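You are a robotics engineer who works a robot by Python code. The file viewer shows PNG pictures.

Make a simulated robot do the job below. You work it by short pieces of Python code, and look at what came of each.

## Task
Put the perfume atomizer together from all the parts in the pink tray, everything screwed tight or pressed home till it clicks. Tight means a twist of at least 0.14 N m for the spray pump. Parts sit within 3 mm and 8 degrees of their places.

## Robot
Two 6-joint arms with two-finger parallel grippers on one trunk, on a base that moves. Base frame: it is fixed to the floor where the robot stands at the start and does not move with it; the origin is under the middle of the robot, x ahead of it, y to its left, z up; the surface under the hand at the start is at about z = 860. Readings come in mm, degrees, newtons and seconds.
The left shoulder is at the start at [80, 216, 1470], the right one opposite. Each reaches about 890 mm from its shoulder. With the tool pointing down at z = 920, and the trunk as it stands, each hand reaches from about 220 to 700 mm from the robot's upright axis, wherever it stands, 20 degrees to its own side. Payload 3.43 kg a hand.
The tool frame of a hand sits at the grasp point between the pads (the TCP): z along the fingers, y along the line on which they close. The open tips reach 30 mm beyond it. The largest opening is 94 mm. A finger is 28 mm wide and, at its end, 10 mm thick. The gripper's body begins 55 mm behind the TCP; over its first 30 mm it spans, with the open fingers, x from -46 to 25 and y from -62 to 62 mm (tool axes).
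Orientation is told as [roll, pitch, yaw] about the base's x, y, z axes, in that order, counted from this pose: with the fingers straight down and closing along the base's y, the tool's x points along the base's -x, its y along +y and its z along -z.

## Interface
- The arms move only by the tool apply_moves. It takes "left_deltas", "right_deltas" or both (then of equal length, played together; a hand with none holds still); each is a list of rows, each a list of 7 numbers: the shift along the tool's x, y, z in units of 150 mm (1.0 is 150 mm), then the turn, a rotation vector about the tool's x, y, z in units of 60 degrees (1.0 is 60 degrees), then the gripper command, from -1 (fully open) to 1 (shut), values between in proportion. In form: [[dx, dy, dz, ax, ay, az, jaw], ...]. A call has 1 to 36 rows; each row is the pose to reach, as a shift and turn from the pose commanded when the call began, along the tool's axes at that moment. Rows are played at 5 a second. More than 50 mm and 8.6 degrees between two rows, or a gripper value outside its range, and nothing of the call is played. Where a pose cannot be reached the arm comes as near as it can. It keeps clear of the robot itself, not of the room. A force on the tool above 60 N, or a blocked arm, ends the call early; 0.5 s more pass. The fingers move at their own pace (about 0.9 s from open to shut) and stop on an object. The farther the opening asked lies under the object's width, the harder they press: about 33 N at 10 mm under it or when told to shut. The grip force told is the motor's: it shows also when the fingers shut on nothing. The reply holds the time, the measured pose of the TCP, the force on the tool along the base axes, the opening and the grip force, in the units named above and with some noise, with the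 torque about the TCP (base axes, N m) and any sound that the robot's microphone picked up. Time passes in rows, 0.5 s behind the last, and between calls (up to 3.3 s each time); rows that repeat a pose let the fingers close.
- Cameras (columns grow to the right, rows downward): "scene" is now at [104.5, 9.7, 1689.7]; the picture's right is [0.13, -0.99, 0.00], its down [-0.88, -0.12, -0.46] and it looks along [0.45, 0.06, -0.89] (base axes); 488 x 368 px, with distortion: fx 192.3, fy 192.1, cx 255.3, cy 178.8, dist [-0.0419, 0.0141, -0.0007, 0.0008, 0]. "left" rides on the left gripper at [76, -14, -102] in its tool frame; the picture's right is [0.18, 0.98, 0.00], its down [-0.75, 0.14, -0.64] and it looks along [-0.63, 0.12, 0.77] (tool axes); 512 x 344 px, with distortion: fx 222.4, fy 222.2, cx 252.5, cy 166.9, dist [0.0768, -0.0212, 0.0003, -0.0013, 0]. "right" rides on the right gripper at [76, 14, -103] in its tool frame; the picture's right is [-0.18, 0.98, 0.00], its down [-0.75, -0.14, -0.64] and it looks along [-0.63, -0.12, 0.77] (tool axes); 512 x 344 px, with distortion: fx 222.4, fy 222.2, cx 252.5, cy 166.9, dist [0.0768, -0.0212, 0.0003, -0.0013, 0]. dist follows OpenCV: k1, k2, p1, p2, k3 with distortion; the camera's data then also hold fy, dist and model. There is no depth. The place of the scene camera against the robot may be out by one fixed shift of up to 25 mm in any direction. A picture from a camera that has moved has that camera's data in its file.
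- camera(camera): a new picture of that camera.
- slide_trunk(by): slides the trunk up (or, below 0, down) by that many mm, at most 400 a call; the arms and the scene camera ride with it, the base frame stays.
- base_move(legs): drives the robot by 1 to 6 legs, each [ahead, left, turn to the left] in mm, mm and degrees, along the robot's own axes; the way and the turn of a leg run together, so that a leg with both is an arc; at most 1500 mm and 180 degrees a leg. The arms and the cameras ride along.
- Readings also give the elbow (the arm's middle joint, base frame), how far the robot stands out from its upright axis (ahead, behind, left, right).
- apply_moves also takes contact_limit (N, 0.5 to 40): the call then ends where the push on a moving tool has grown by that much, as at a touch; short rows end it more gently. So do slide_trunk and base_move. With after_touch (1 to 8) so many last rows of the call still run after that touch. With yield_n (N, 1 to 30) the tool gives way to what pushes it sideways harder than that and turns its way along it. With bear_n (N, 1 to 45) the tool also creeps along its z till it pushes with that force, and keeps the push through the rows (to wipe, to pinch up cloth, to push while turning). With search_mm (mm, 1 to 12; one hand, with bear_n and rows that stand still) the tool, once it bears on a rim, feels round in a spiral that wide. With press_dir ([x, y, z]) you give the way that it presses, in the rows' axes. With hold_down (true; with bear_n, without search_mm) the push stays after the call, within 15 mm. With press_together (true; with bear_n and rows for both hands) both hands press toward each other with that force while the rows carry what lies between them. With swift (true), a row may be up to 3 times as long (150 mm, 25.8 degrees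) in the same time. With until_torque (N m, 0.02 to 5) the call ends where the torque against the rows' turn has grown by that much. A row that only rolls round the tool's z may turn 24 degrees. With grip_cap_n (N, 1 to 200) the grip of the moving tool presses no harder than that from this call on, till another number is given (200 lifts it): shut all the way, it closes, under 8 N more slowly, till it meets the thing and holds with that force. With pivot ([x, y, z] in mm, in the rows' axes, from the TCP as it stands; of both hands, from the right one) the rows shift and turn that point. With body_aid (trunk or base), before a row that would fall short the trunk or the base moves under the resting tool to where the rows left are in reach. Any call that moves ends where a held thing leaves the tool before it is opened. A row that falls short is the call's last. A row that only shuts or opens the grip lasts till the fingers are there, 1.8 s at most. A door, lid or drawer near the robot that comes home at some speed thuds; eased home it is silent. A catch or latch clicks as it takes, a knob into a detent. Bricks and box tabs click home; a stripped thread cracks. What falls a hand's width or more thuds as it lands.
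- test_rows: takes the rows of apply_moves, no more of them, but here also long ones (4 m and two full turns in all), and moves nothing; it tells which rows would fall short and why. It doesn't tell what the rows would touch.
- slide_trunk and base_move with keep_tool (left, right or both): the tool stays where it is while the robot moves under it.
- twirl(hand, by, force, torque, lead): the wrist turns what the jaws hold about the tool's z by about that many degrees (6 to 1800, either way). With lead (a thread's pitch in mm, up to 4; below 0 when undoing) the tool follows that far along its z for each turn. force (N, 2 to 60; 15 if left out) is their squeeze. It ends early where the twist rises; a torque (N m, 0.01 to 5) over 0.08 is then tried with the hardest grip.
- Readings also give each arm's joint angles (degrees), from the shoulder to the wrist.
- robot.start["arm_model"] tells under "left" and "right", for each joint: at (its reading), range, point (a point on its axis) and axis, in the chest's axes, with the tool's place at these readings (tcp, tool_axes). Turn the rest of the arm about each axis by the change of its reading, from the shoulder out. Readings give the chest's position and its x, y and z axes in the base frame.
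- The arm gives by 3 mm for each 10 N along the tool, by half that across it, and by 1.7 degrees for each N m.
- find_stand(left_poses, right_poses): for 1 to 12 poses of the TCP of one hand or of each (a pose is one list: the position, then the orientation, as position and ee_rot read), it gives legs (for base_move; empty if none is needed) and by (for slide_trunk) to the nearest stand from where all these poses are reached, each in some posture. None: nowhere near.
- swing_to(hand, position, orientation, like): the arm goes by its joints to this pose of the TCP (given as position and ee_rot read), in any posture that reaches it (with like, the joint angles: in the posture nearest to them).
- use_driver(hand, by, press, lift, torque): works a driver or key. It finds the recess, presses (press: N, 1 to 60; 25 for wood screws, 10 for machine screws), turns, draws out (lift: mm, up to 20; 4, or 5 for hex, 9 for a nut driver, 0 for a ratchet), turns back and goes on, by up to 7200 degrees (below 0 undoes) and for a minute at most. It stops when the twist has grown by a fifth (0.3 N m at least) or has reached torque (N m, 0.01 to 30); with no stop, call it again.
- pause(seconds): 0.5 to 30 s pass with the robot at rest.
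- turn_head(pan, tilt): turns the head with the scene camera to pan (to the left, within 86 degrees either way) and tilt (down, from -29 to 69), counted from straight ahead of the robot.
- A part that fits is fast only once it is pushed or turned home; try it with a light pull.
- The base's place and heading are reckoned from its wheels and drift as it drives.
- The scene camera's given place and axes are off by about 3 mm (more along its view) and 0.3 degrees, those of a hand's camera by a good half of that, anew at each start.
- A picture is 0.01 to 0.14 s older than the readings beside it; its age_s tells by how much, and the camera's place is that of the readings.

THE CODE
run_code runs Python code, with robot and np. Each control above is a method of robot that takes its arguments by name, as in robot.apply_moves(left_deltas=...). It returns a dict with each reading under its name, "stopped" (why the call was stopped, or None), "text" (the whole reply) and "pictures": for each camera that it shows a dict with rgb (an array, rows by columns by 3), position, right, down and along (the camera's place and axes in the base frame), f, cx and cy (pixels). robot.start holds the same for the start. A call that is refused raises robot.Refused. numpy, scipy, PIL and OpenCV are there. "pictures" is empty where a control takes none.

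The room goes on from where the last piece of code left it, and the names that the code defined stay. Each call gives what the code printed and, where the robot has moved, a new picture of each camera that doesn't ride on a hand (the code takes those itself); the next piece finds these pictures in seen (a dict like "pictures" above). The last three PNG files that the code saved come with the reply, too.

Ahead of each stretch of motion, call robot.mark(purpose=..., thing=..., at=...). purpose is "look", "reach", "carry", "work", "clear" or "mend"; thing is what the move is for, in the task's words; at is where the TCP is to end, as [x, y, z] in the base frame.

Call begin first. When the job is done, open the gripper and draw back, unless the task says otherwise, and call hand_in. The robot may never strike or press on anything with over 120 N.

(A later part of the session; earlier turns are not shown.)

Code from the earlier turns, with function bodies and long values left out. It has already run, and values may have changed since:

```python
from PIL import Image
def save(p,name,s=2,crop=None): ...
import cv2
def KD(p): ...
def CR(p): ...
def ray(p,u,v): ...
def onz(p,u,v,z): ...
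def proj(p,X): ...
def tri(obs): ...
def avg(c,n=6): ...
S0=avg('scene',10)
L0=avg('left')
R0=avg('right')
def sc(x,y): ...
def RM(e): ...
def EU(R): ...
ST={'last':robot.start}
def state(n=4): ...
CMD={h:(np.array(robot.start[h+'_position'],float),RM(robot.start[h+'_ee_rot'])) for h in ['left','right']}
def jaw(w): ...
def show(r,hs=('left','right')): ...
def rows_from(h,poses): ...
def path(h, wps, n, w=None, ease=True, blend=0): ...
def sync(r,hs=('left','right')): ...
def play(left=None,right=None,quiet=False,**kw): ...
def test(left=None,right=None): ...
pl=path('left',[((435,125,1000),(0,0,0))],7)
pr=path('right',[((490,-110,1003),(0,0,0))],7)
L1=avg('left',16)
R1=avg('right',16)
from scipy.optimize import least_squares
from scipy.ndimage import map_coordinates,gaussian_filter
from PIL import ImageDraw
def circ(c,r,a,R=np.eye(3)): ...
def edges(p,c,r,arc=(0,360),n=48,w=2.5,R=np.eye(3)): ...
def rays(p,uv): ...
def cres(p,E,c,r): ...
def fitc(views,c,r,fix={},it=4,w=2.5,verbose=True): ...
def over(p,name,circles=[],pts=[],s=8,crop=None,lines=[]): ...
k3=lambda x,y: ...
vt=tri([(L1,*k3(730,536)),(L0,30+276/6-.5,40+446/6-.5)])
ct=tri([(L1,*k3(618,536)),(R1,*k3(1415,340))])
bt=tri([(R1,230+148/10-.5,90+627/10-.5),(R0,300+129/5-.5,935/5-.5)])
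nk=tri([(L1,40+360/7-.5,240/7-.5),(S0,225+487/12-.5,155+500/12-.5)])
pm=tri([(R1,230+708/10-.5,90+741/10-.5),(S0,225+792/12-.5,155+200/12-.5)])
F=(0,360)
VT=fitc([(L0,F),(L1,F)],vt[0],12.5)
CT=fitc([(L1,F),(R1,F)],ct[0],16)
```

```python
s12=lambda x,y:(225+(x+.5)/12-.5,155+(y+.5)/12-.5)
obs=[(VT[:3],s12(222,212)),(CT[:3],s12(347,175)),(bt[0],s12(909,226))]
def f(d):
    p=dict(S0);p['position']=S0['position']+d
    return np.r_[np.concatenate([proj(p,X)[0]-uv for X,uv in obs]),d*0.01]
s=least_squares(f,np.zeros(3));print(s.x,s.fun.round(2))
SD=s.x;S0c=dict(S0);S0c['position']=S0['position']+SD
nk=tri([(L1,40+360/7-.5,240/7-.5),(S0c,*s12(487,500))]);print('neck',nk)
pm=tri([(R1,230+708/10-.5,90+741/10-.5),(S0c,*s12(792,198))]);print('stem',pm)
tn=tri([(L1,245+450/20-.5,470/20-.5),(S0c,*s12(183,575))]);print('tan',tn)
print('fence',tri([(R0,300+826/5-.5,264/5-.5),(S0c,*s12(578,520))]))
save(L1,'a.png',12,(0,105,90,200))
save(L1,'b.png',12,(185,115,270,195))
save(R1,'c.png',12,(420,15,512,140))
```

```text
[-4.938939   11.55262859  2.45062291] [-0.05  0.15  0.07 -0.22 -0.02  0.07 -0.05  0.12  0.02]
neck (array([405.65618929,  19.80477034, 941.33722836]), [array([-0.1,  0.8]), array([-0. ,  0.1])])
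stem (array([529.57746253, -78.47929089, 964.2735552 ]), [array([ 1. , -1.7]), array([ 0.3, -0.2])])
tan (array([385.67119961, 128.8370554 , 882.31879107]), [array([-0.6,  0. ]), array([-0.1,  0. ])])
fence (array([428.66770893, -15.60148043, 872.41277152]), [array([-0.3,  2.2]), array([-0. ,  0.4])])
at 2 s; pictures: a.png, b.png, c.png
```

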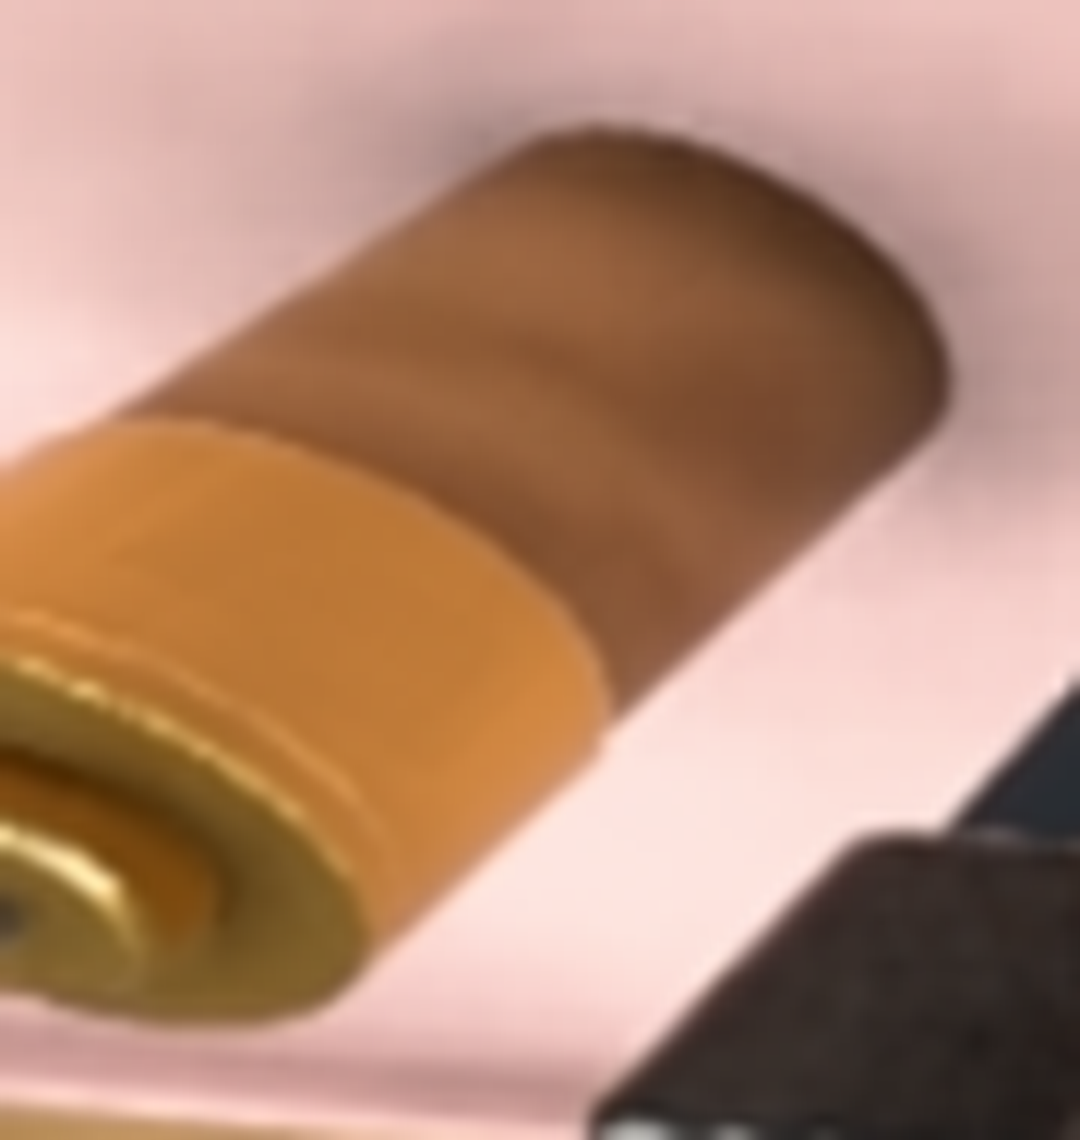

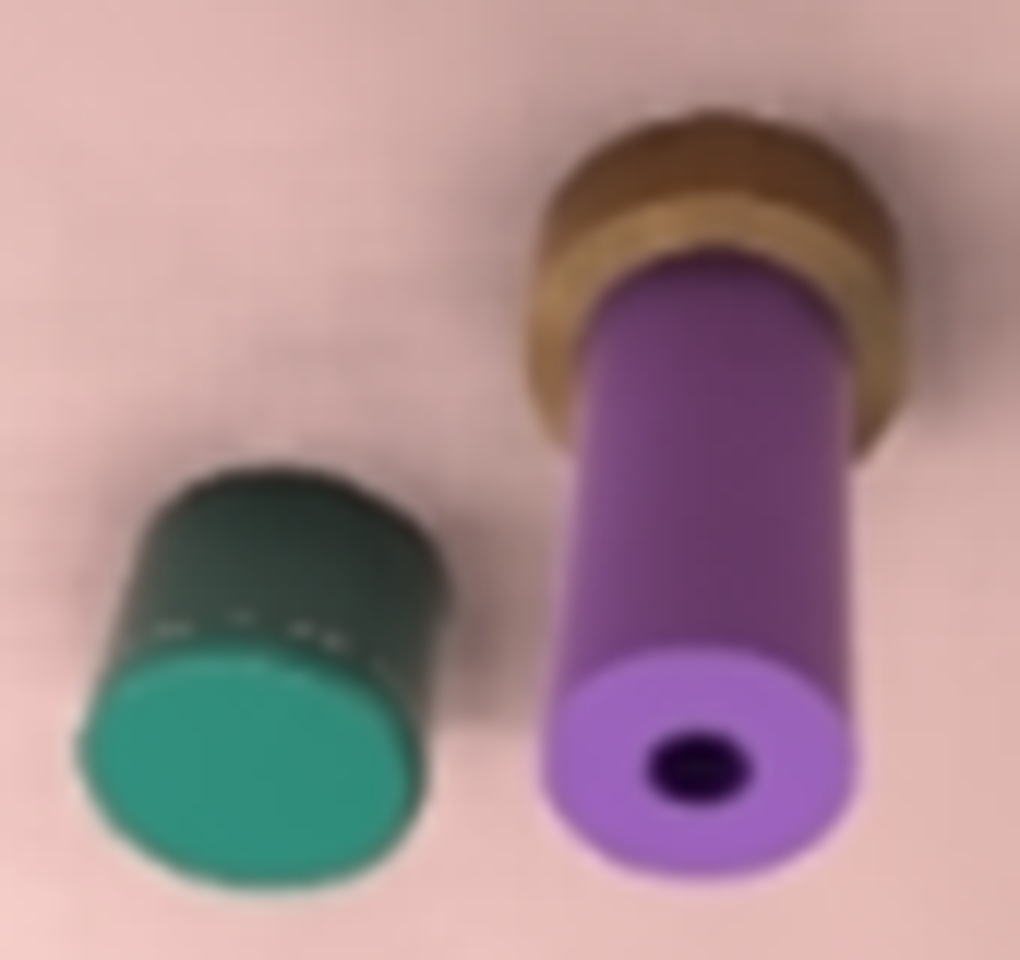

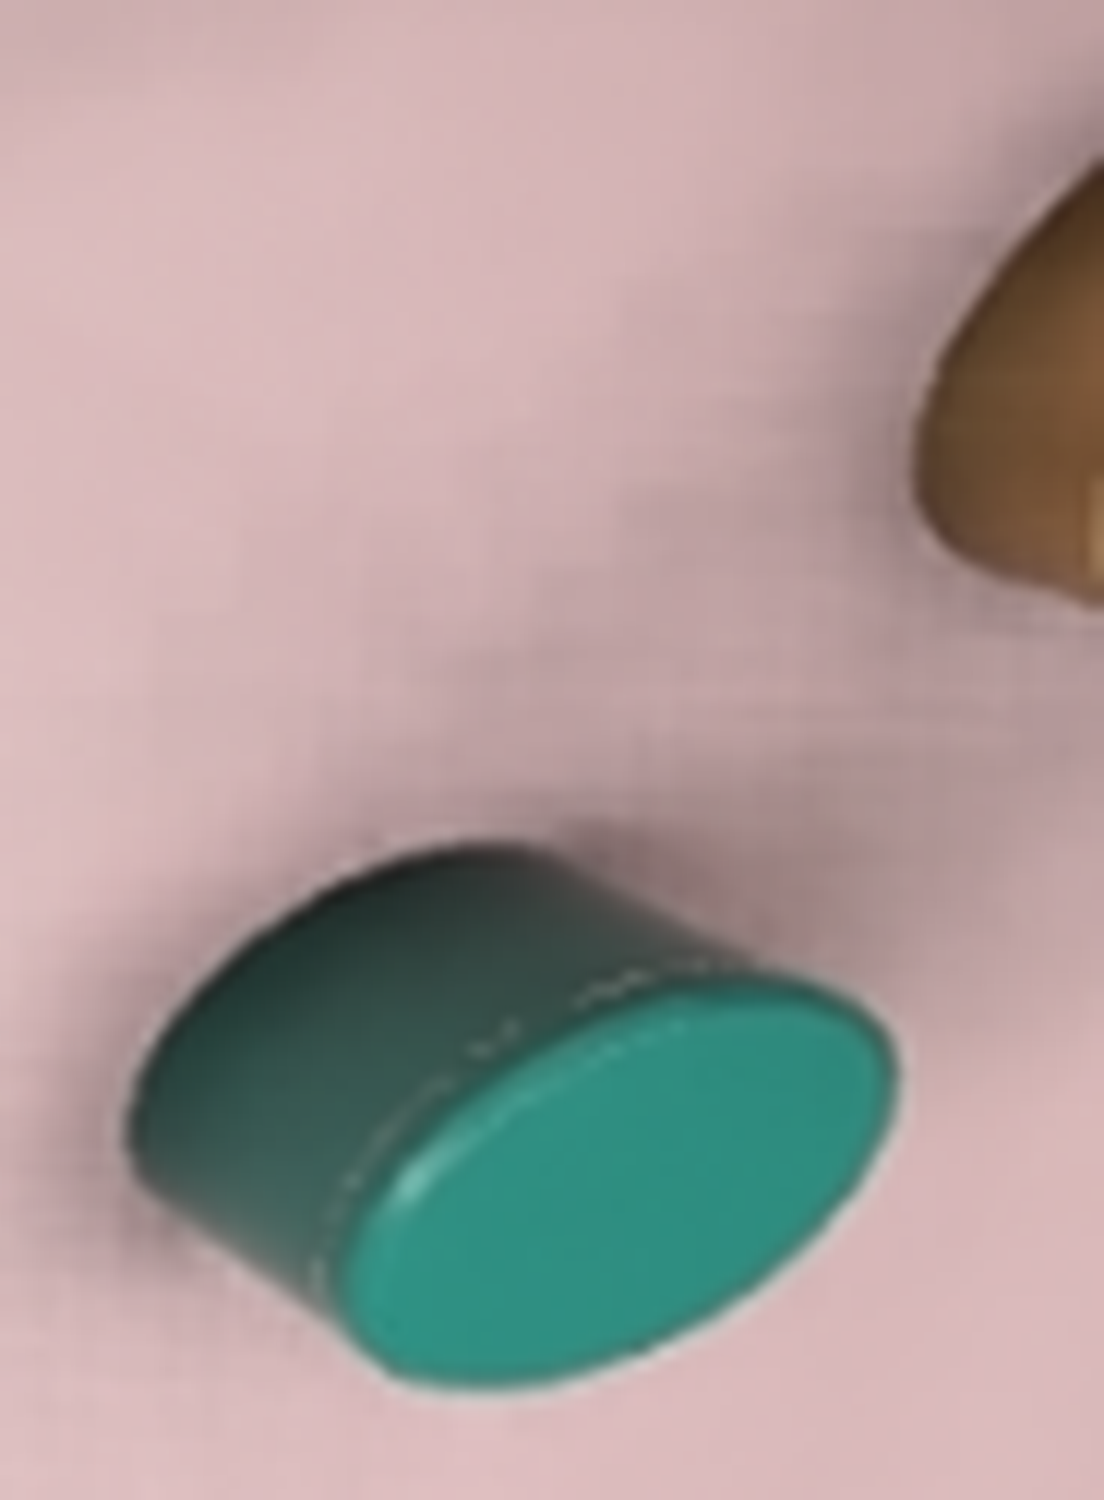

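```python
def zfor(p,uv,c,r,side):
    # height at which pixel uv lies on the near(-1)/far(+1) wall of a vertical cylinder
    o,d=ray(p,*uv); a=d[:2]@d[:2]; b=2*d[:2]@(o[:2]-c[:2]); cc=(o[:2]-c[:2])@(o[:2]-c[:2])-r*r
    t=(-b+side*np.sqrt(max(b*b-4*a*cc,0)))/2/a; return (o+t*d)[2]
print('cap base z',zfor(L1,(185+280/12-.5,115+467/12-.5),CT,18,-1),zfor(R1,(420+290/12-.5,15+910/12-.5),CT,18,-1))
print('vial ring', zfor(L1,(185+718/12-.5,115+250/12-.5),VT,13,-1))
c0=tri([(R1,230+683/10-.5,90+630/10-.5),(L1,70/12-.5,105+835/12-.5)]);print(c0)
PT=fitc([(R1,F),(L1,(120,330))],c0[0],19)
PS=fitc([(R1,F)],[PT[0],PT[1],PT[2]+7],10,fix={0:PT[0]})
z=zfor(R1,(230+660/10-.5,90+290/10-.5),PT,PT[3],-1);print('collar bottom',z)
PB=fitc([(R1,(120,240)),(L1,(70,200))],[PT[0],PT[1],z],PT[3])
z=zfor(R1,(230+580/10-.5,90+80/10-.5),PT,PT[3]-1,-1);print('stand bottom',z)
SB=fitc([(R1,(120,240)),(L1,(70,200))],[PT[0],PT[1],z],PT[3]-1)
NO=fitc([(L1,F)],nk[0],19,fix={2:941.3},w=4)
NI=fitc([(L1,F)],nk[0],15,fix={2:941.3})
over(R1,'a.png',[PT,PS,PB,SB]);over(L1,'b.png',[PT,PS,PB,SB]);over(L1,'c.png',[NO,NI])
```

```text
cap base z 871.9721539760341 870.6837340420601
vial ring 886.313823292536
(array([534.86027493, -78.43859892, 945.92583162]), [array([0.4, 1. ]), array([-0.1, -1. ])])
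[531.74 -79.26 950.1   19.03] rms 0.38 [42, 7]
[531.74 -79.34 955.11   9.64] rms 0.3 [43]
collar bottom 923.543984533847
[534.55 -79.11 922.72  20.77] rms 0.4 [44, 43]
stand bottom 875.2234897136525
[534.06 -79.   873.08  18.88] rms 0.23 [48, 48]
[401.31  20.95 941.3   20.05] rms 0.32 [18]
[404.21  20.57 941.3   14.94] rms 0.35 [25]
at 2 s; pictures: a.png, b.png, c.png
```

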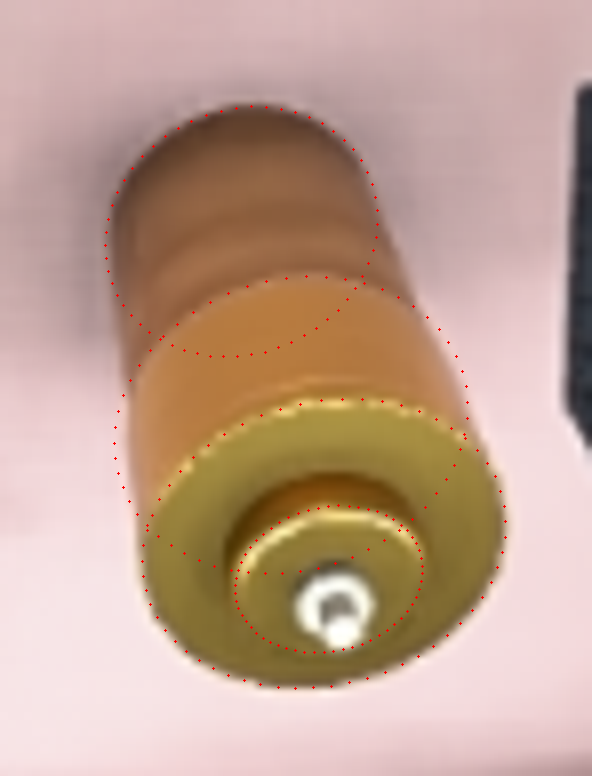

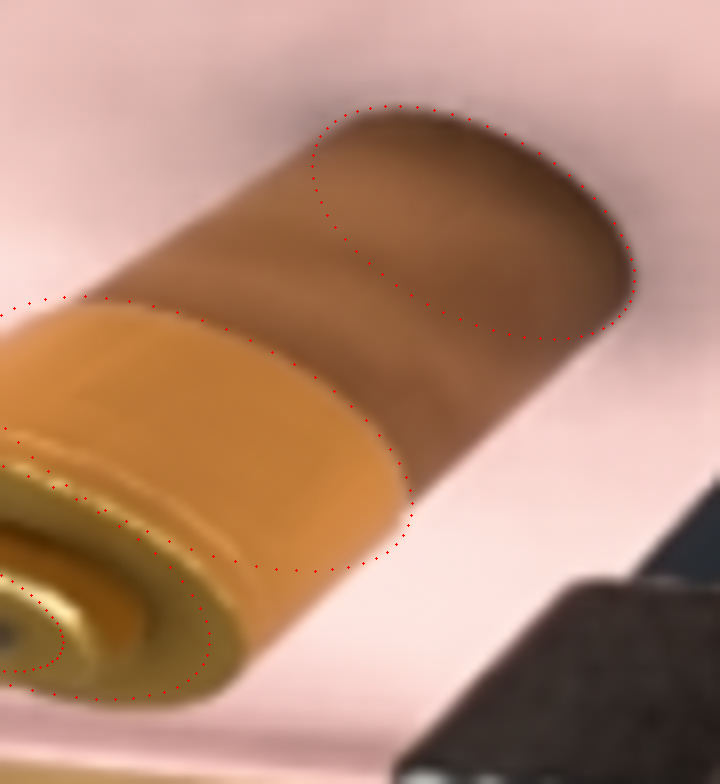

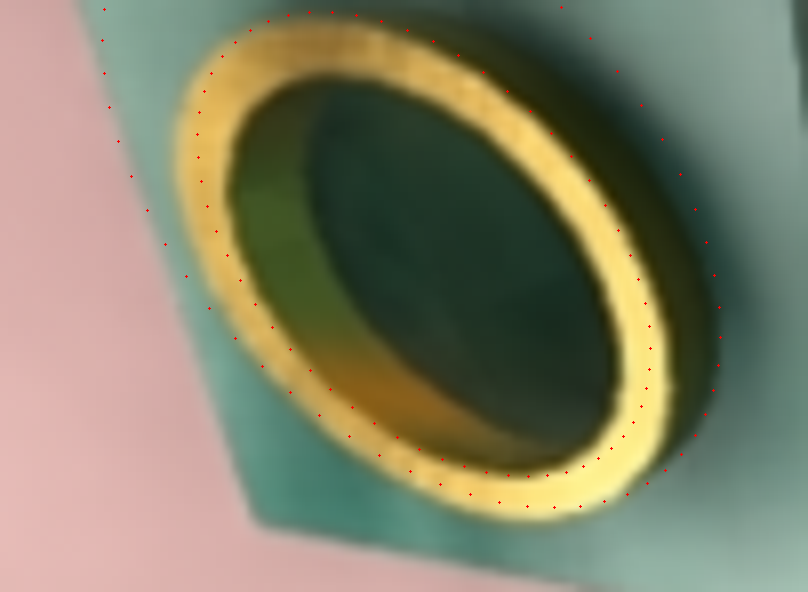

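```python
NO=fitc([(L1,F)],nk[0],17,fix={2:941.3},w=2)
NI=fitc([(L1,F)],nk[0],13.5,fix={2:941.3},w=2)
k7=lambda x,y:(40+(x+.5)/7-.5,(y+.5)/7-.5)
for z in [930,935,940]:
    print(z,onz(L1,*k7(208,460),z).round(1),onz(L1,*k7(754,566),z).round(1),onz(L1,*k7(680,0),z).round(1),onz(L1,*k7(50,0),z).round(1))
print('base corner',onz(L1,*k7(905,410),872),onz(L1,*k7(905,410),884),onz(R0,300+895/5,285/5,872),onz(R0,300+895/5,285/5,884))
print('fence bottoms',onz(L1,*k7(972,392),872),onz(R0,300+826/5-.5,264/5-.5,872))
print('neck ring depth',zfor(L1,(40+258/7,170/7),NI,NI[3],1))
over(L1,'c.png',[NO,NI])
save(R0,'b.png',12,(450,0,512,80))
S1=avg('scene',12);S1['position']=S1['position']+SD
over(S1,'a.png',[NO,NI],s=24)
```

```text
[406.11  20.05 941.3   16.35] rms 0.08 [45]
[406.15  19.94 941.3   13.15] rms 0.09 [48]
930 [432.2  -6.4 930. ] [432.1  45.1 930. ] [383.8  45.3 930. ] [394.8  -6.7 930. ]
935 [430.1  -3.  935. ] [430.  47. 935.] [383.   47.2 935. ] [393.7  -3.2 935. ]
940 [4.28e+02 4.00e-01 9.40e+02] [427.8  48.9 940. ] [382.3  49.1 940. ] [3.927e+02 2.000e-01 9.400e+02]
base corner [431.32153682  45.19398934 872.        ] [427.5484002   48.63471528 884.        ] [433.7915157  -1.8436411 872.       ] [428.61600808 -11.93524402 884.        ]
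fence bottoms [427.27566915  54.05567357 872.        ] [426.87065688 -15.81737227 872.        ]
neck ring depth 930.5682078732096
at 2 s; pictures: c.png, b.png, a.png
```

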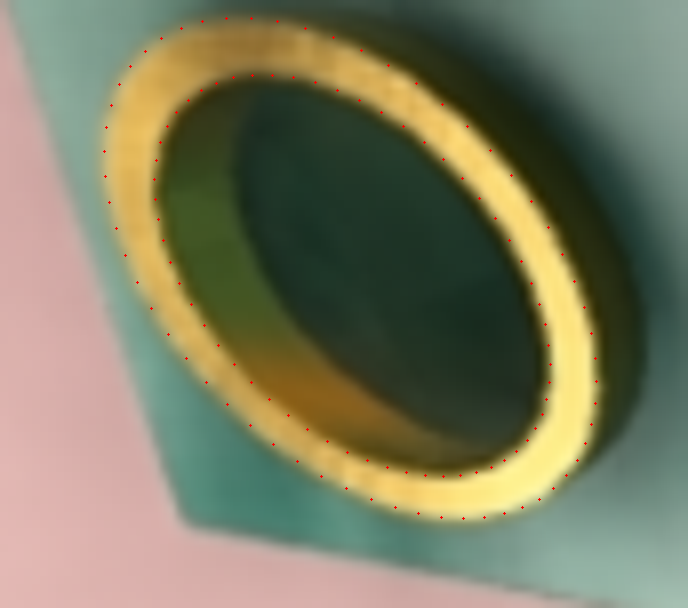

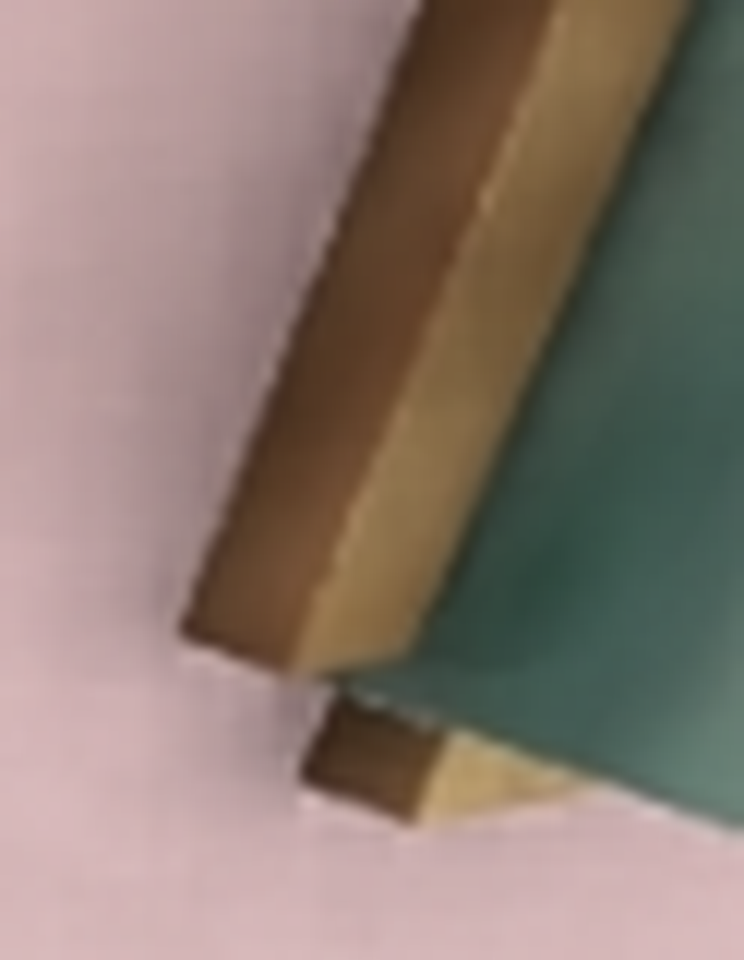

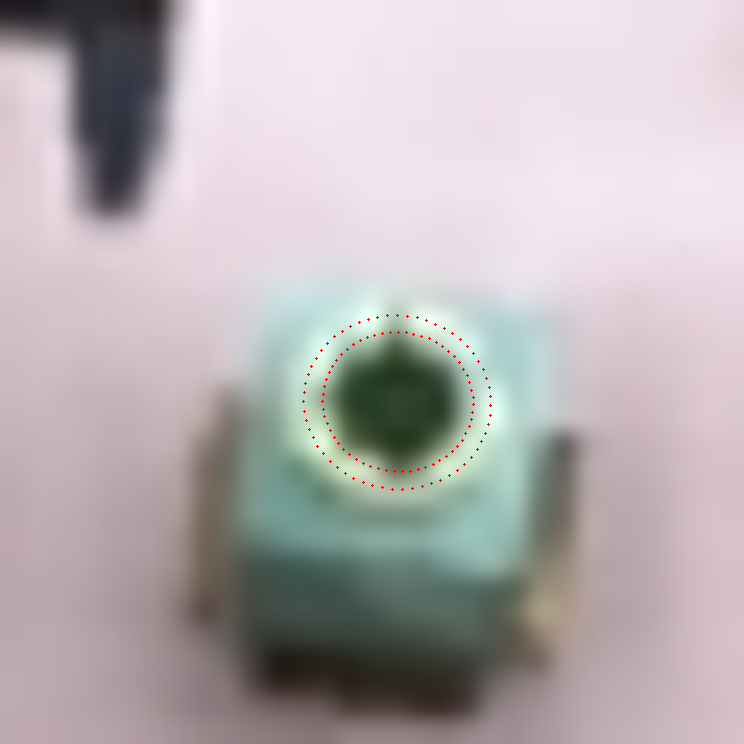

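```python
def toolcam(p,h,r=None):
    r=r or ST['last']; P0=np.array(r[h+'_position']);R=RM(r[h+'_ee_rot']); q=dict(p)
    q['position']=R.T@(p['position']-P0)
    for k in ['right','down','along']: q[k]=R.T@p[k]
    return q
def ony(p,u,v,y):
    o,d=ray(p,u,v); return o+d*(y-o[1])/d[1]
TL=toolcam(L1,'left');TR=toolcam(R1,'right');print(TL['position'],TR['position'])
for uv,y in [((528,292),-47),((535,405),-47),((512,465),-47),((983,374),47),((941,468),47),((960,535),47)]: print(ony(TL,*k3(*uv),y).round(1))
for uv,y in [((991,288),47),((986,403),47),((539,370),-47),((582,466),-47)]: print(ony(TR,*k3(*uv),y).round(1))
save(L1,'a.png',9,(120,85,200,200));save(L1,'b.png',9,(300,115,390,230))
test(path('left',[(505,129,963),(505,129,1000),(406,20,1040)],20))
test(None,path('right',[(533,-79,960),(533,-79,1010),(406,20,1040)],20))
```

```text
[  77.28069859  -14.03875105 -103.51491243] [  76.14548051   12.96681149 -101.63305366]
[ 19.3 -47.   17.8]
[ -6.4 -47.   19.3]
[ -9.1 -47.    1.6]
[14.6 47.  26.6]
[-11.   47.   26.1]
[-12.5  47.    3.8]
[17.5 47.  23.9]
[-8.4 47.  23.9]
[ 14.7 -47.   28.6]
[-11.4 -47.   28.4]
left hand would fall short: row 14, 15, 16, 17, 18, 19, 20 (row 14: joint 5 at its end (1 is at the shoulder); short by 15.0 mm and 0.0 degrees; no clear posture reaches the last pose from here; it does with the base -100.0 mm ahead and 0.0 to the left; it does with the tool turned by [-15.0, 0.0, 0.0] degrees about the base axes; with body_aid the robot looks for a place from which the rows are in reach)
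right hand would fall short: row 15, 16, 17, 18, 19, 20 (row 15: joint 5 at its end (1 is at the shoulder); short by 16.0 mm and 0.0 degrees; no clear posture reaches the last pose from here; it does with the base -100.0 mm ahead and 0.0 to the left; it does with the tool turned by [15.0, 0.0, 0.0] degrees about the base axes; with body_aid the robot looks for a place from which the rows are in reach)
at 2 s; pictures: scene, a.png, b.png
```

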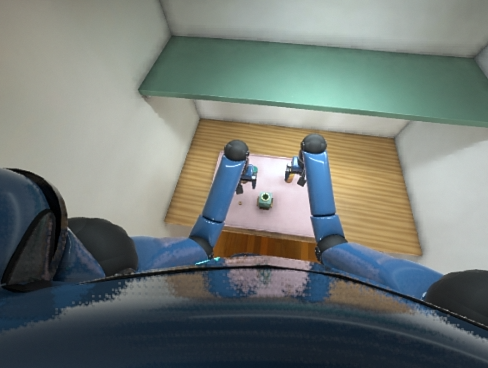

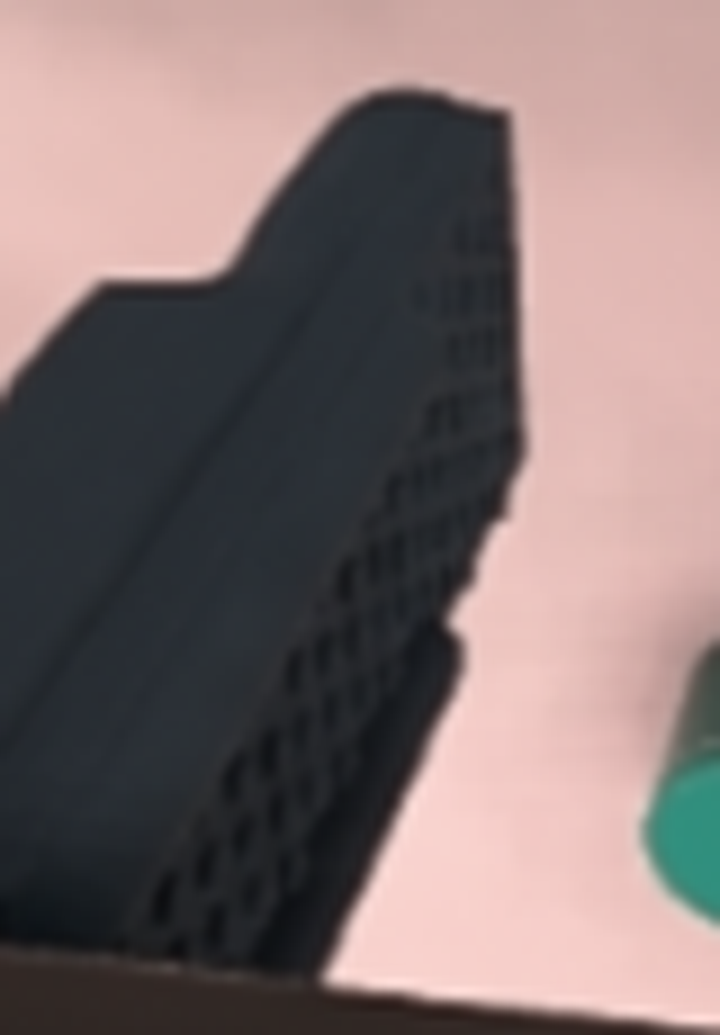

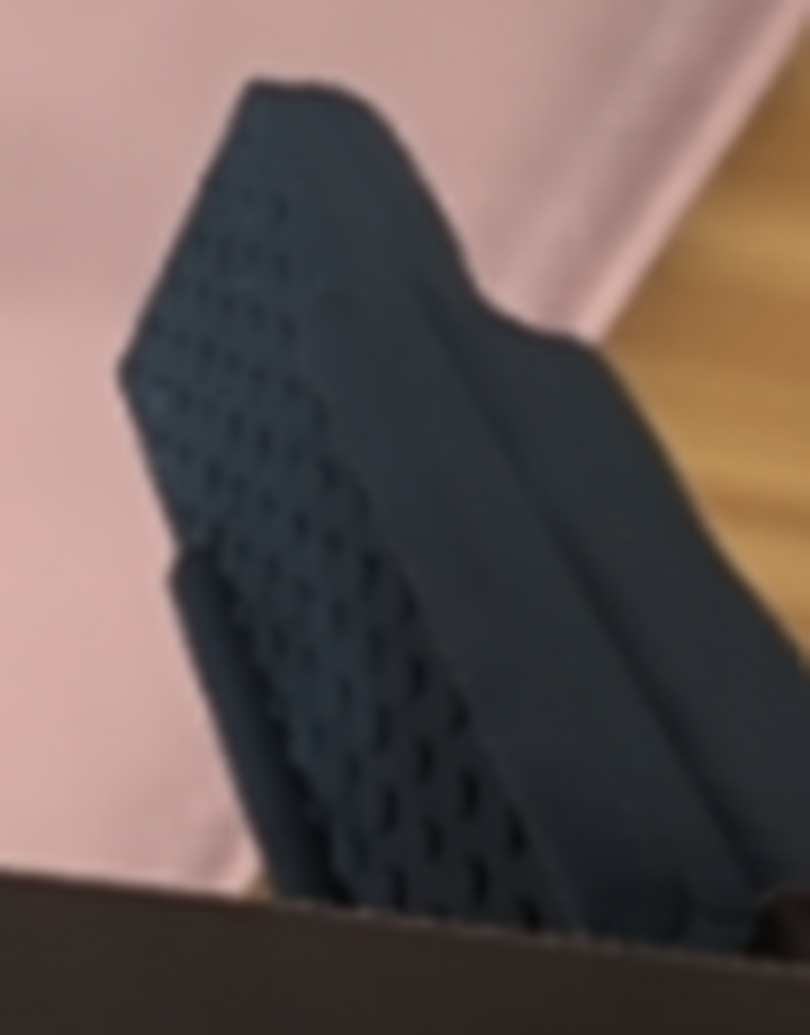

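```python
robot.mark(purpose='reach',thing='purple vial',at=[505.7,130,962])
r=play(path('left',[(495,130,990),(505.7,130,962)],7,w=46,blend=12))
L2=avg('left',8)
VT2=fitc([(L2,F)],VT[:3],VT[3],fix={2:944.5},w=4)
VT3=fitc([(L0,F),(L1,F),(L2,F)],VT[:3],VT[3])
save(L2,'l.png',3)
```

```text
t 3.6 stopped: None
  left [506.2, 128.4, 963.0] [0.1, 0.2, -0.1] F [-0.7, -0.7, 0.1] T [0.0, -0.01, -0.01] w 45.5 g 0.0 q [-11.5, 13.2, 0.0, 91.1, 0.0, -104.5, 11.6]
  ["left joints allow a turn about the tool's z of: [180.0, -160.0]", 'chest position: [0.1, 0.5, 1469.1]']
[506.57 129.31 944.5   12.78] rms 0.11 [47]
[505.94 129.43 944.35  12.99] rms 0.31 [45, 47, 36]
at 4 s; pictures: scene, l.png
```

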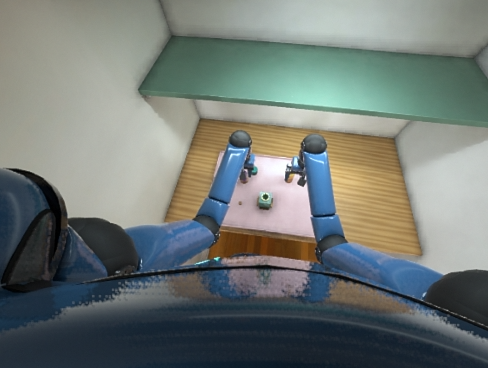

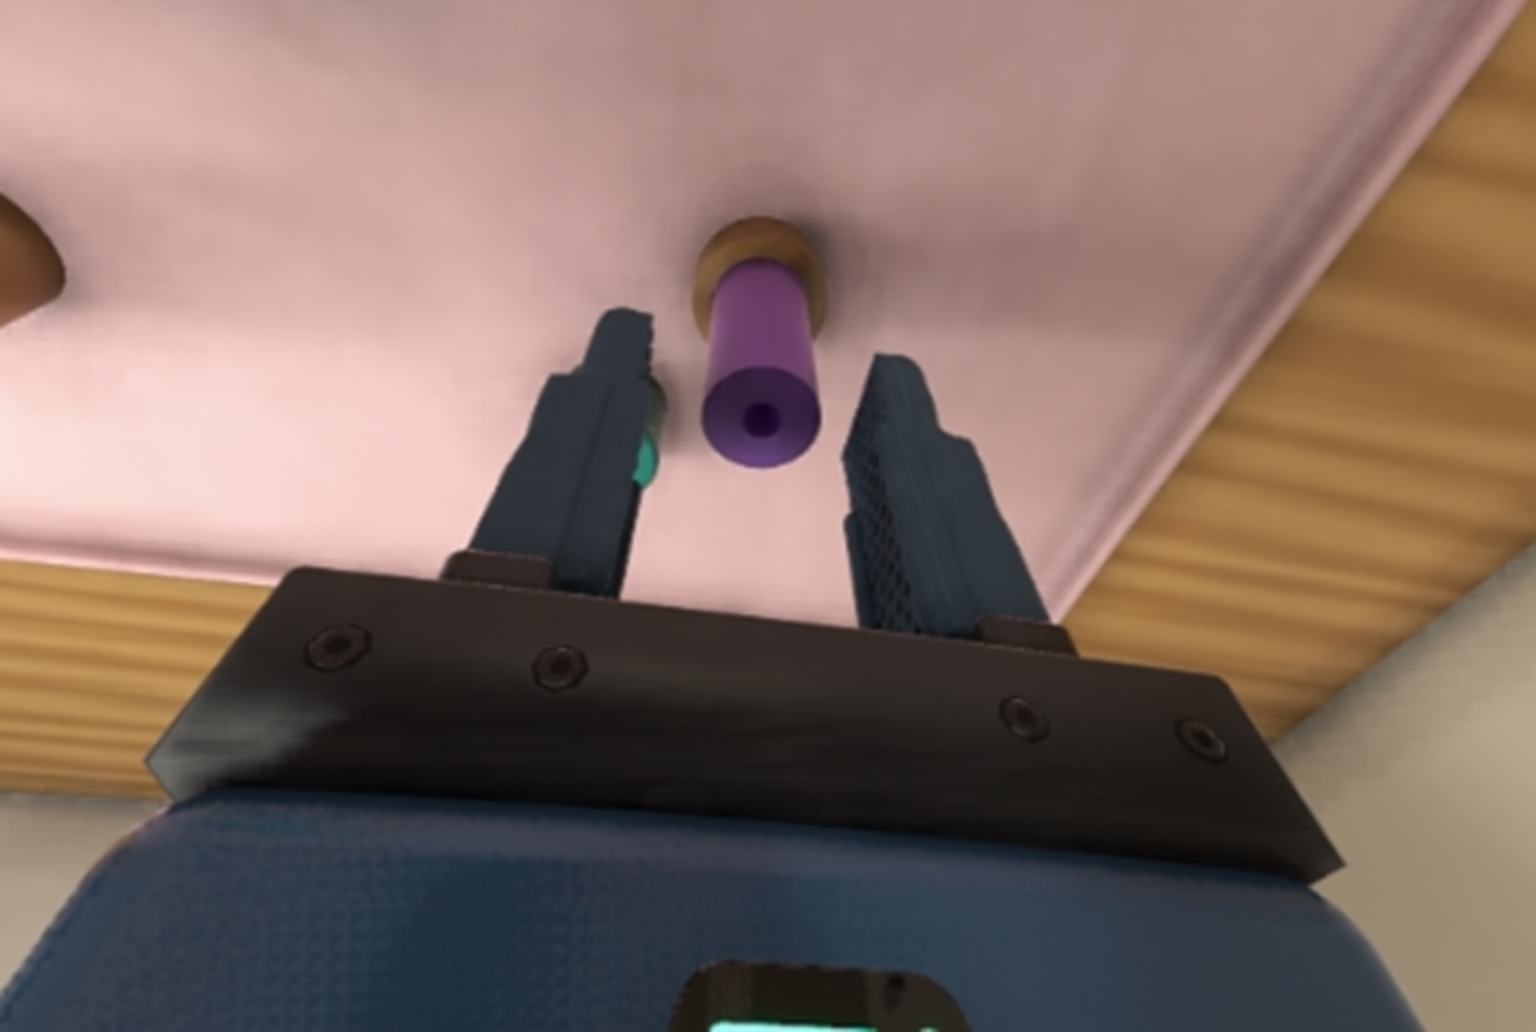

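```python
ps=np.array([robot.camera(camera='left')['pictures']['left']['position'] for i in range(8)]);print(ps.mean(0),ps.std(0))
CAMT={'left':np.array([76.,-14,-102]),'right':np.array([76.,14,-103])}
TL2=toolcam(L2,'left');print(TL2['position'],TL2['along'],TL['along'])
for T,uvs in [(TL,[(528,292),(535,405),(983,374),(941,468)]),(TL2,[(653,316),(876,354),(843,458)]),(TR,[(991,288),(986,403),(539,370),(582,466)])]:
    print([onz(T,*k3(*uv),28).round(1) for uv in uvs])
print(onz(TL2,*k3(761,418),18.5))
```

```text
[ 430.6  114.1 1065.3] [5.68434189e-14 1.42108547e-14 0.00000000e+00]
[  75.93155987  -14.25381749 -102.06060407] [-0.62947254  0.11995423  0.76781794] [-0.63213753  0.11582614  0.76620686]
[array([ 14.4, -49.8,  28. ]), array([-12.3, -49.3,  28. ]), array([13.9, 47.6, 28. ]), array([-12.3,  47.9,  28. ])]
[array([ 14. , -24.3,  28. ]), array([14.3, 23.1, 28. ]), array([-13.5,  23.5,  28. ])]
[array([15.5, 48.1, 28. ]), array([-11.1,  48.1,  28. ]), array([ 15. , -46.7,  28. ]), array([-11.2, -46.8,  28. ])]
[7.18494255e-03 8.03904386e-01 1.85000000e+01]
at 4 s; pictures: none, as the robot has not moved
```

```python
p,R=CMD['left']; q=p+[0,1.3,0]
r=play([(q,R,jaw(34)),(q,R,1.),(q,R,1.)],grip_cap_n=22)
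L3=avg('left',6);save(L3,'l.png',8,(200,60,310,170))
```

```text
t 5.1 stopped: None
  left [506.1, 131.0, 962.7] [0.1, -0.3, -0.1] F [-0.2, -0.3, 0.6] T [-0.01, 0.01, 0.01] w 25.2 g 19.3 q [-11.4, 12.8, 0.0, 91.5, -0.1, -104.1, 11.4]
  ["left joints allow a turn about the tool's z of: [180.0, -160.0]", 'chest position: [-0.2, 0.5, 1469.1]']
at 5 s; pictures: scene, l.png
```

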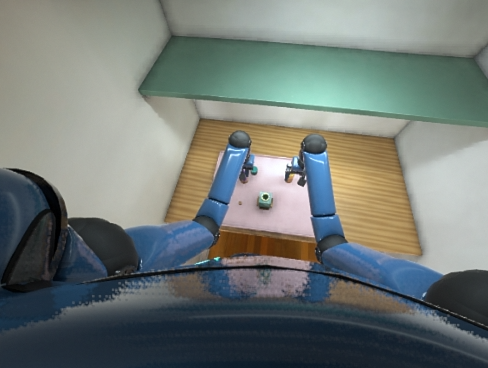

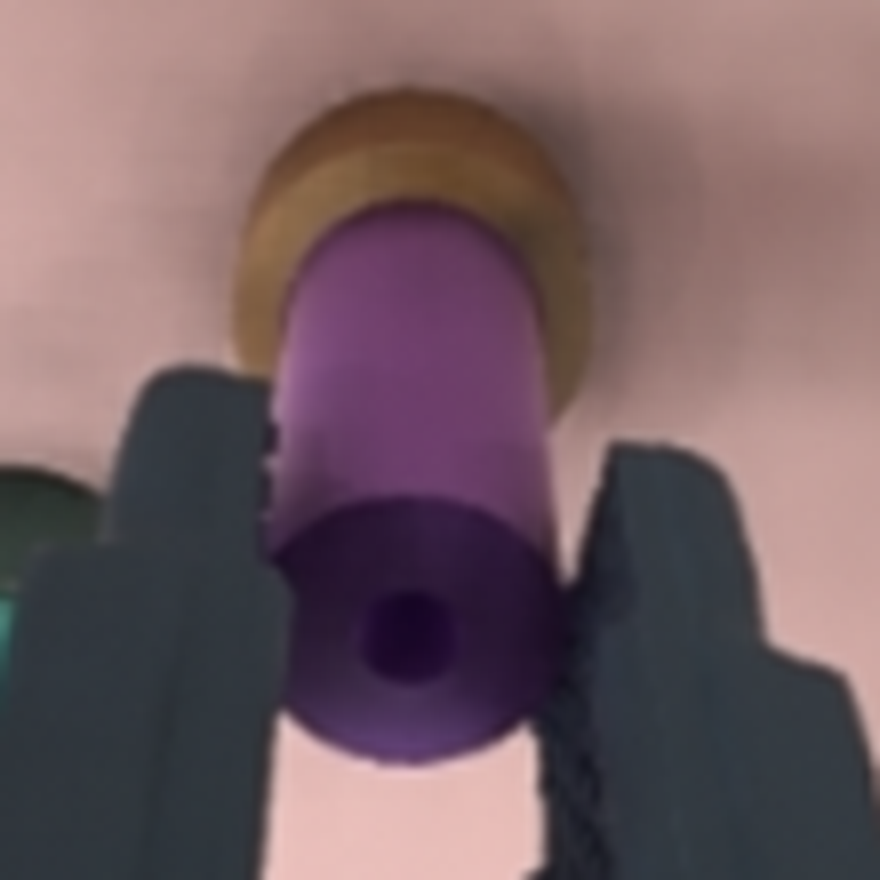

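```python
robot.mark(purpose='carry',thing='purple vial',at=[406,20.6,1039])
r=robot.slide_trunk(by=38);ST['last']=r;show(r);print(r['trunk travel left (down, up)'])
for h in CMD: CMD[h]=(CMD[h][0]+[0,0,38],CMD[h][1])
pl=path('left',[(470,100,1039),(406,20.6,1039)],9,blend=25)
test(pl)
L4=avg('left',6);save(L4,'l.png',8,(200,60,310,170))
R2=avg('right',8);save(R2,'r.png',3)
```

```text
t 6.2 stopped: None
  left [505.6, 130.1, 1001.2] [0.1, -0.2, -0.1] F [0.1, 0.7, 0.0] T [0.02, 0.01, -0.02] w 25.1 g 19.9 q [-11.4, 12.8, 0.0, 91.7, -0.2, -104.2, 11.4]
  right [489.9, -109.9, 1040.5] [0.1, -0.1, -0.1] F [-0.1, 0.4, 0.6] T [0.0, 0.01, 0.02] w 94.0 g 0.1 q [-14.5, 12.4, 0.0, 99.4, 0.1, -111.7, 14.6]
  ['chest position: [0.9, -0.1, 1507.2]']
[-839.0, 1.0]
every row is in reach
at 6 s; pictures: scene, l.png, r.png
```

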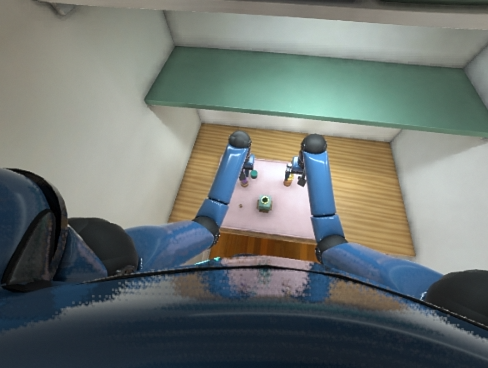

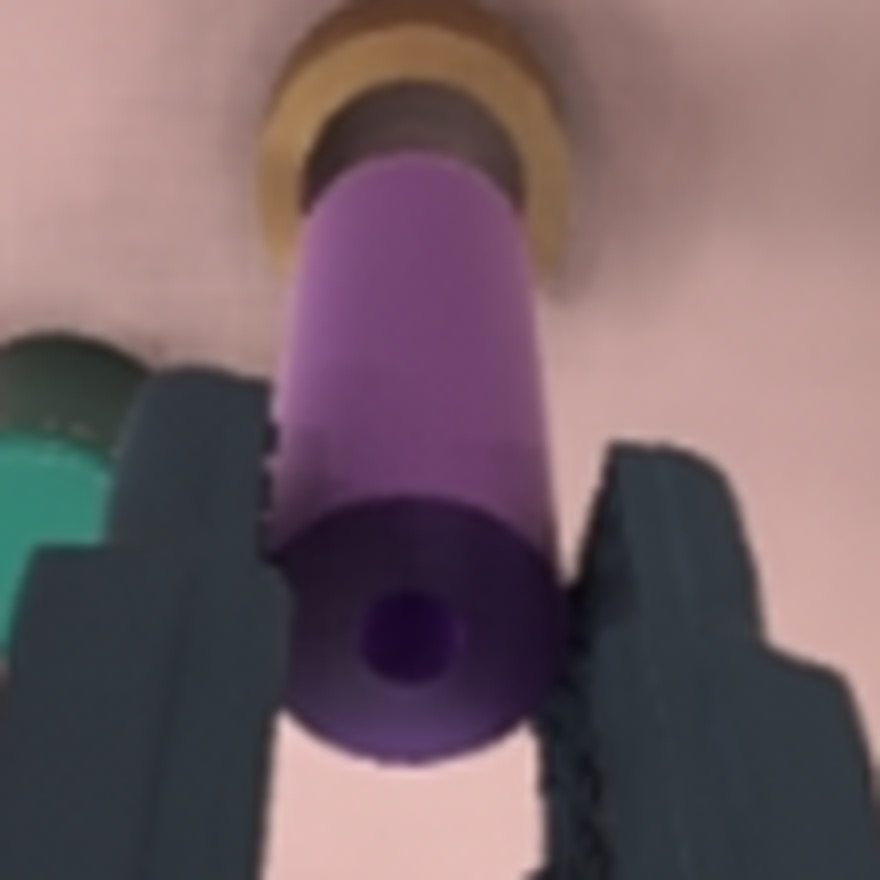

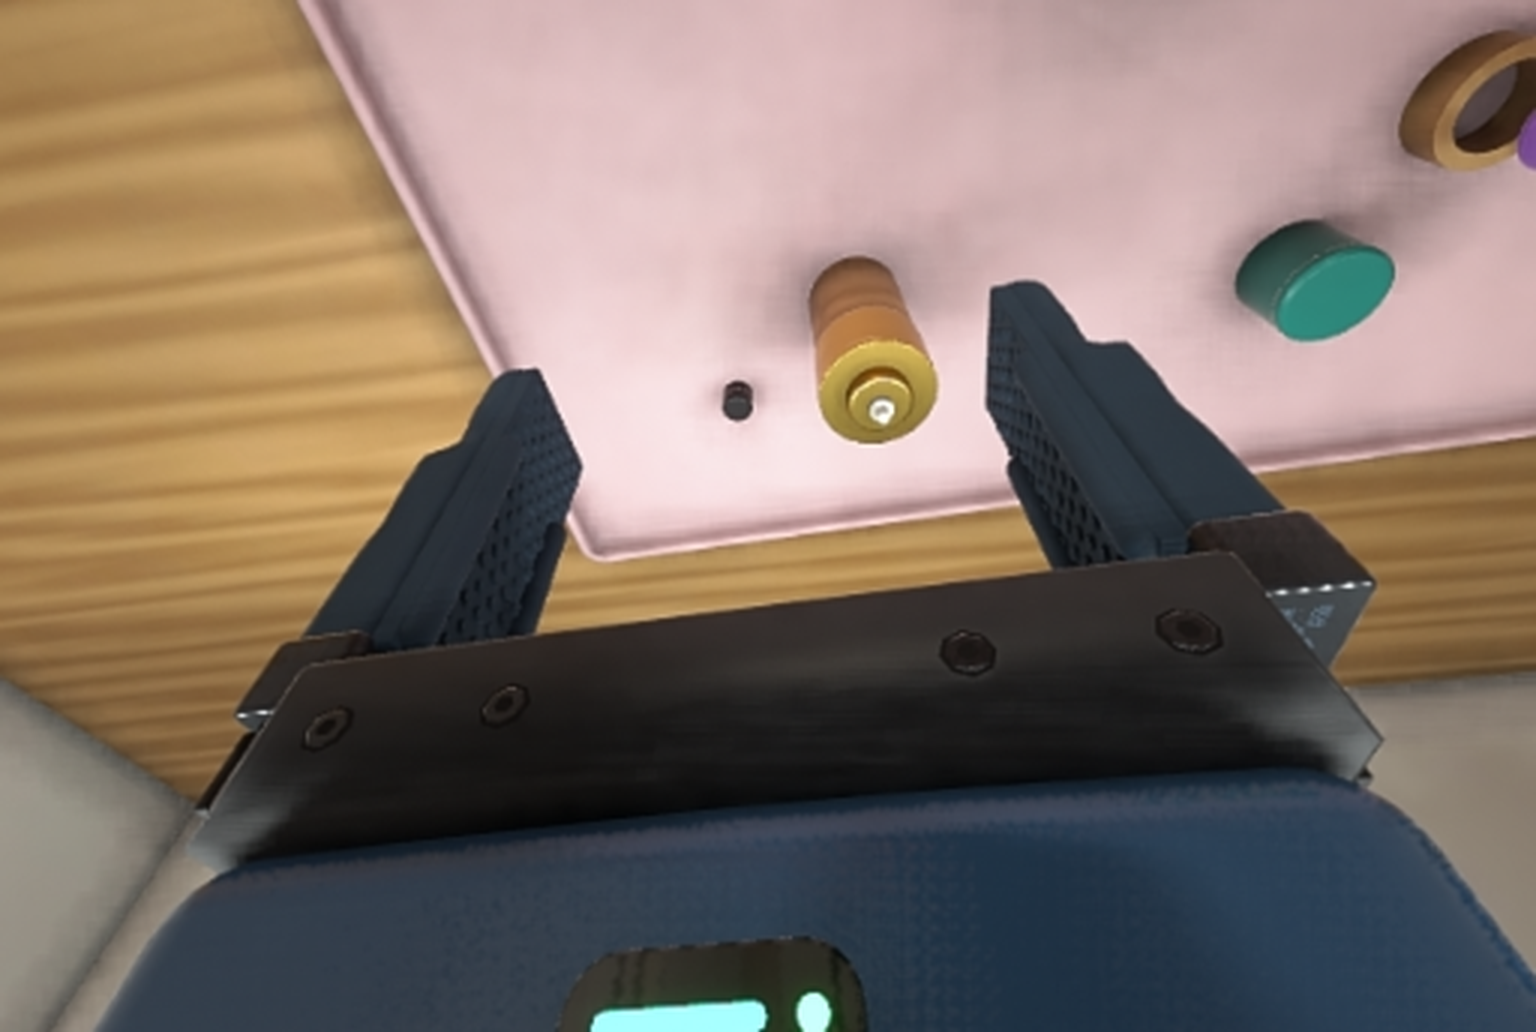

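```python
r=play(pl)
L5=avg('left',10);save(L5,'l.png',8,(200,40,310,170))
R3=avg('right',8);save(R3,'r.png',2)
print(L5['position'],r['trunk travel left (down, up)'])
```

```text
t 8.4 stopped: None
  left [406.6, 20.3, 1040.7] [0.1, -0.3, -0.1] F [-0.2, 0.3, -0.7] T [-0.01, -0.02, -0.04] w 25.1 g 19.6 q [-31.1, 5.9, 0.0, 107.9, -0.3, -113.6, 31.0]
  ["left joints allow a turn about the tool's z of: [200.0, -140.0]", 'chest position: [1.1, 0.4, 1507.0]']
[ 329.1    5.7 1142.4] [-839.0, 1.0]
at 8 s; pictures: scene, l.png, r.png
```

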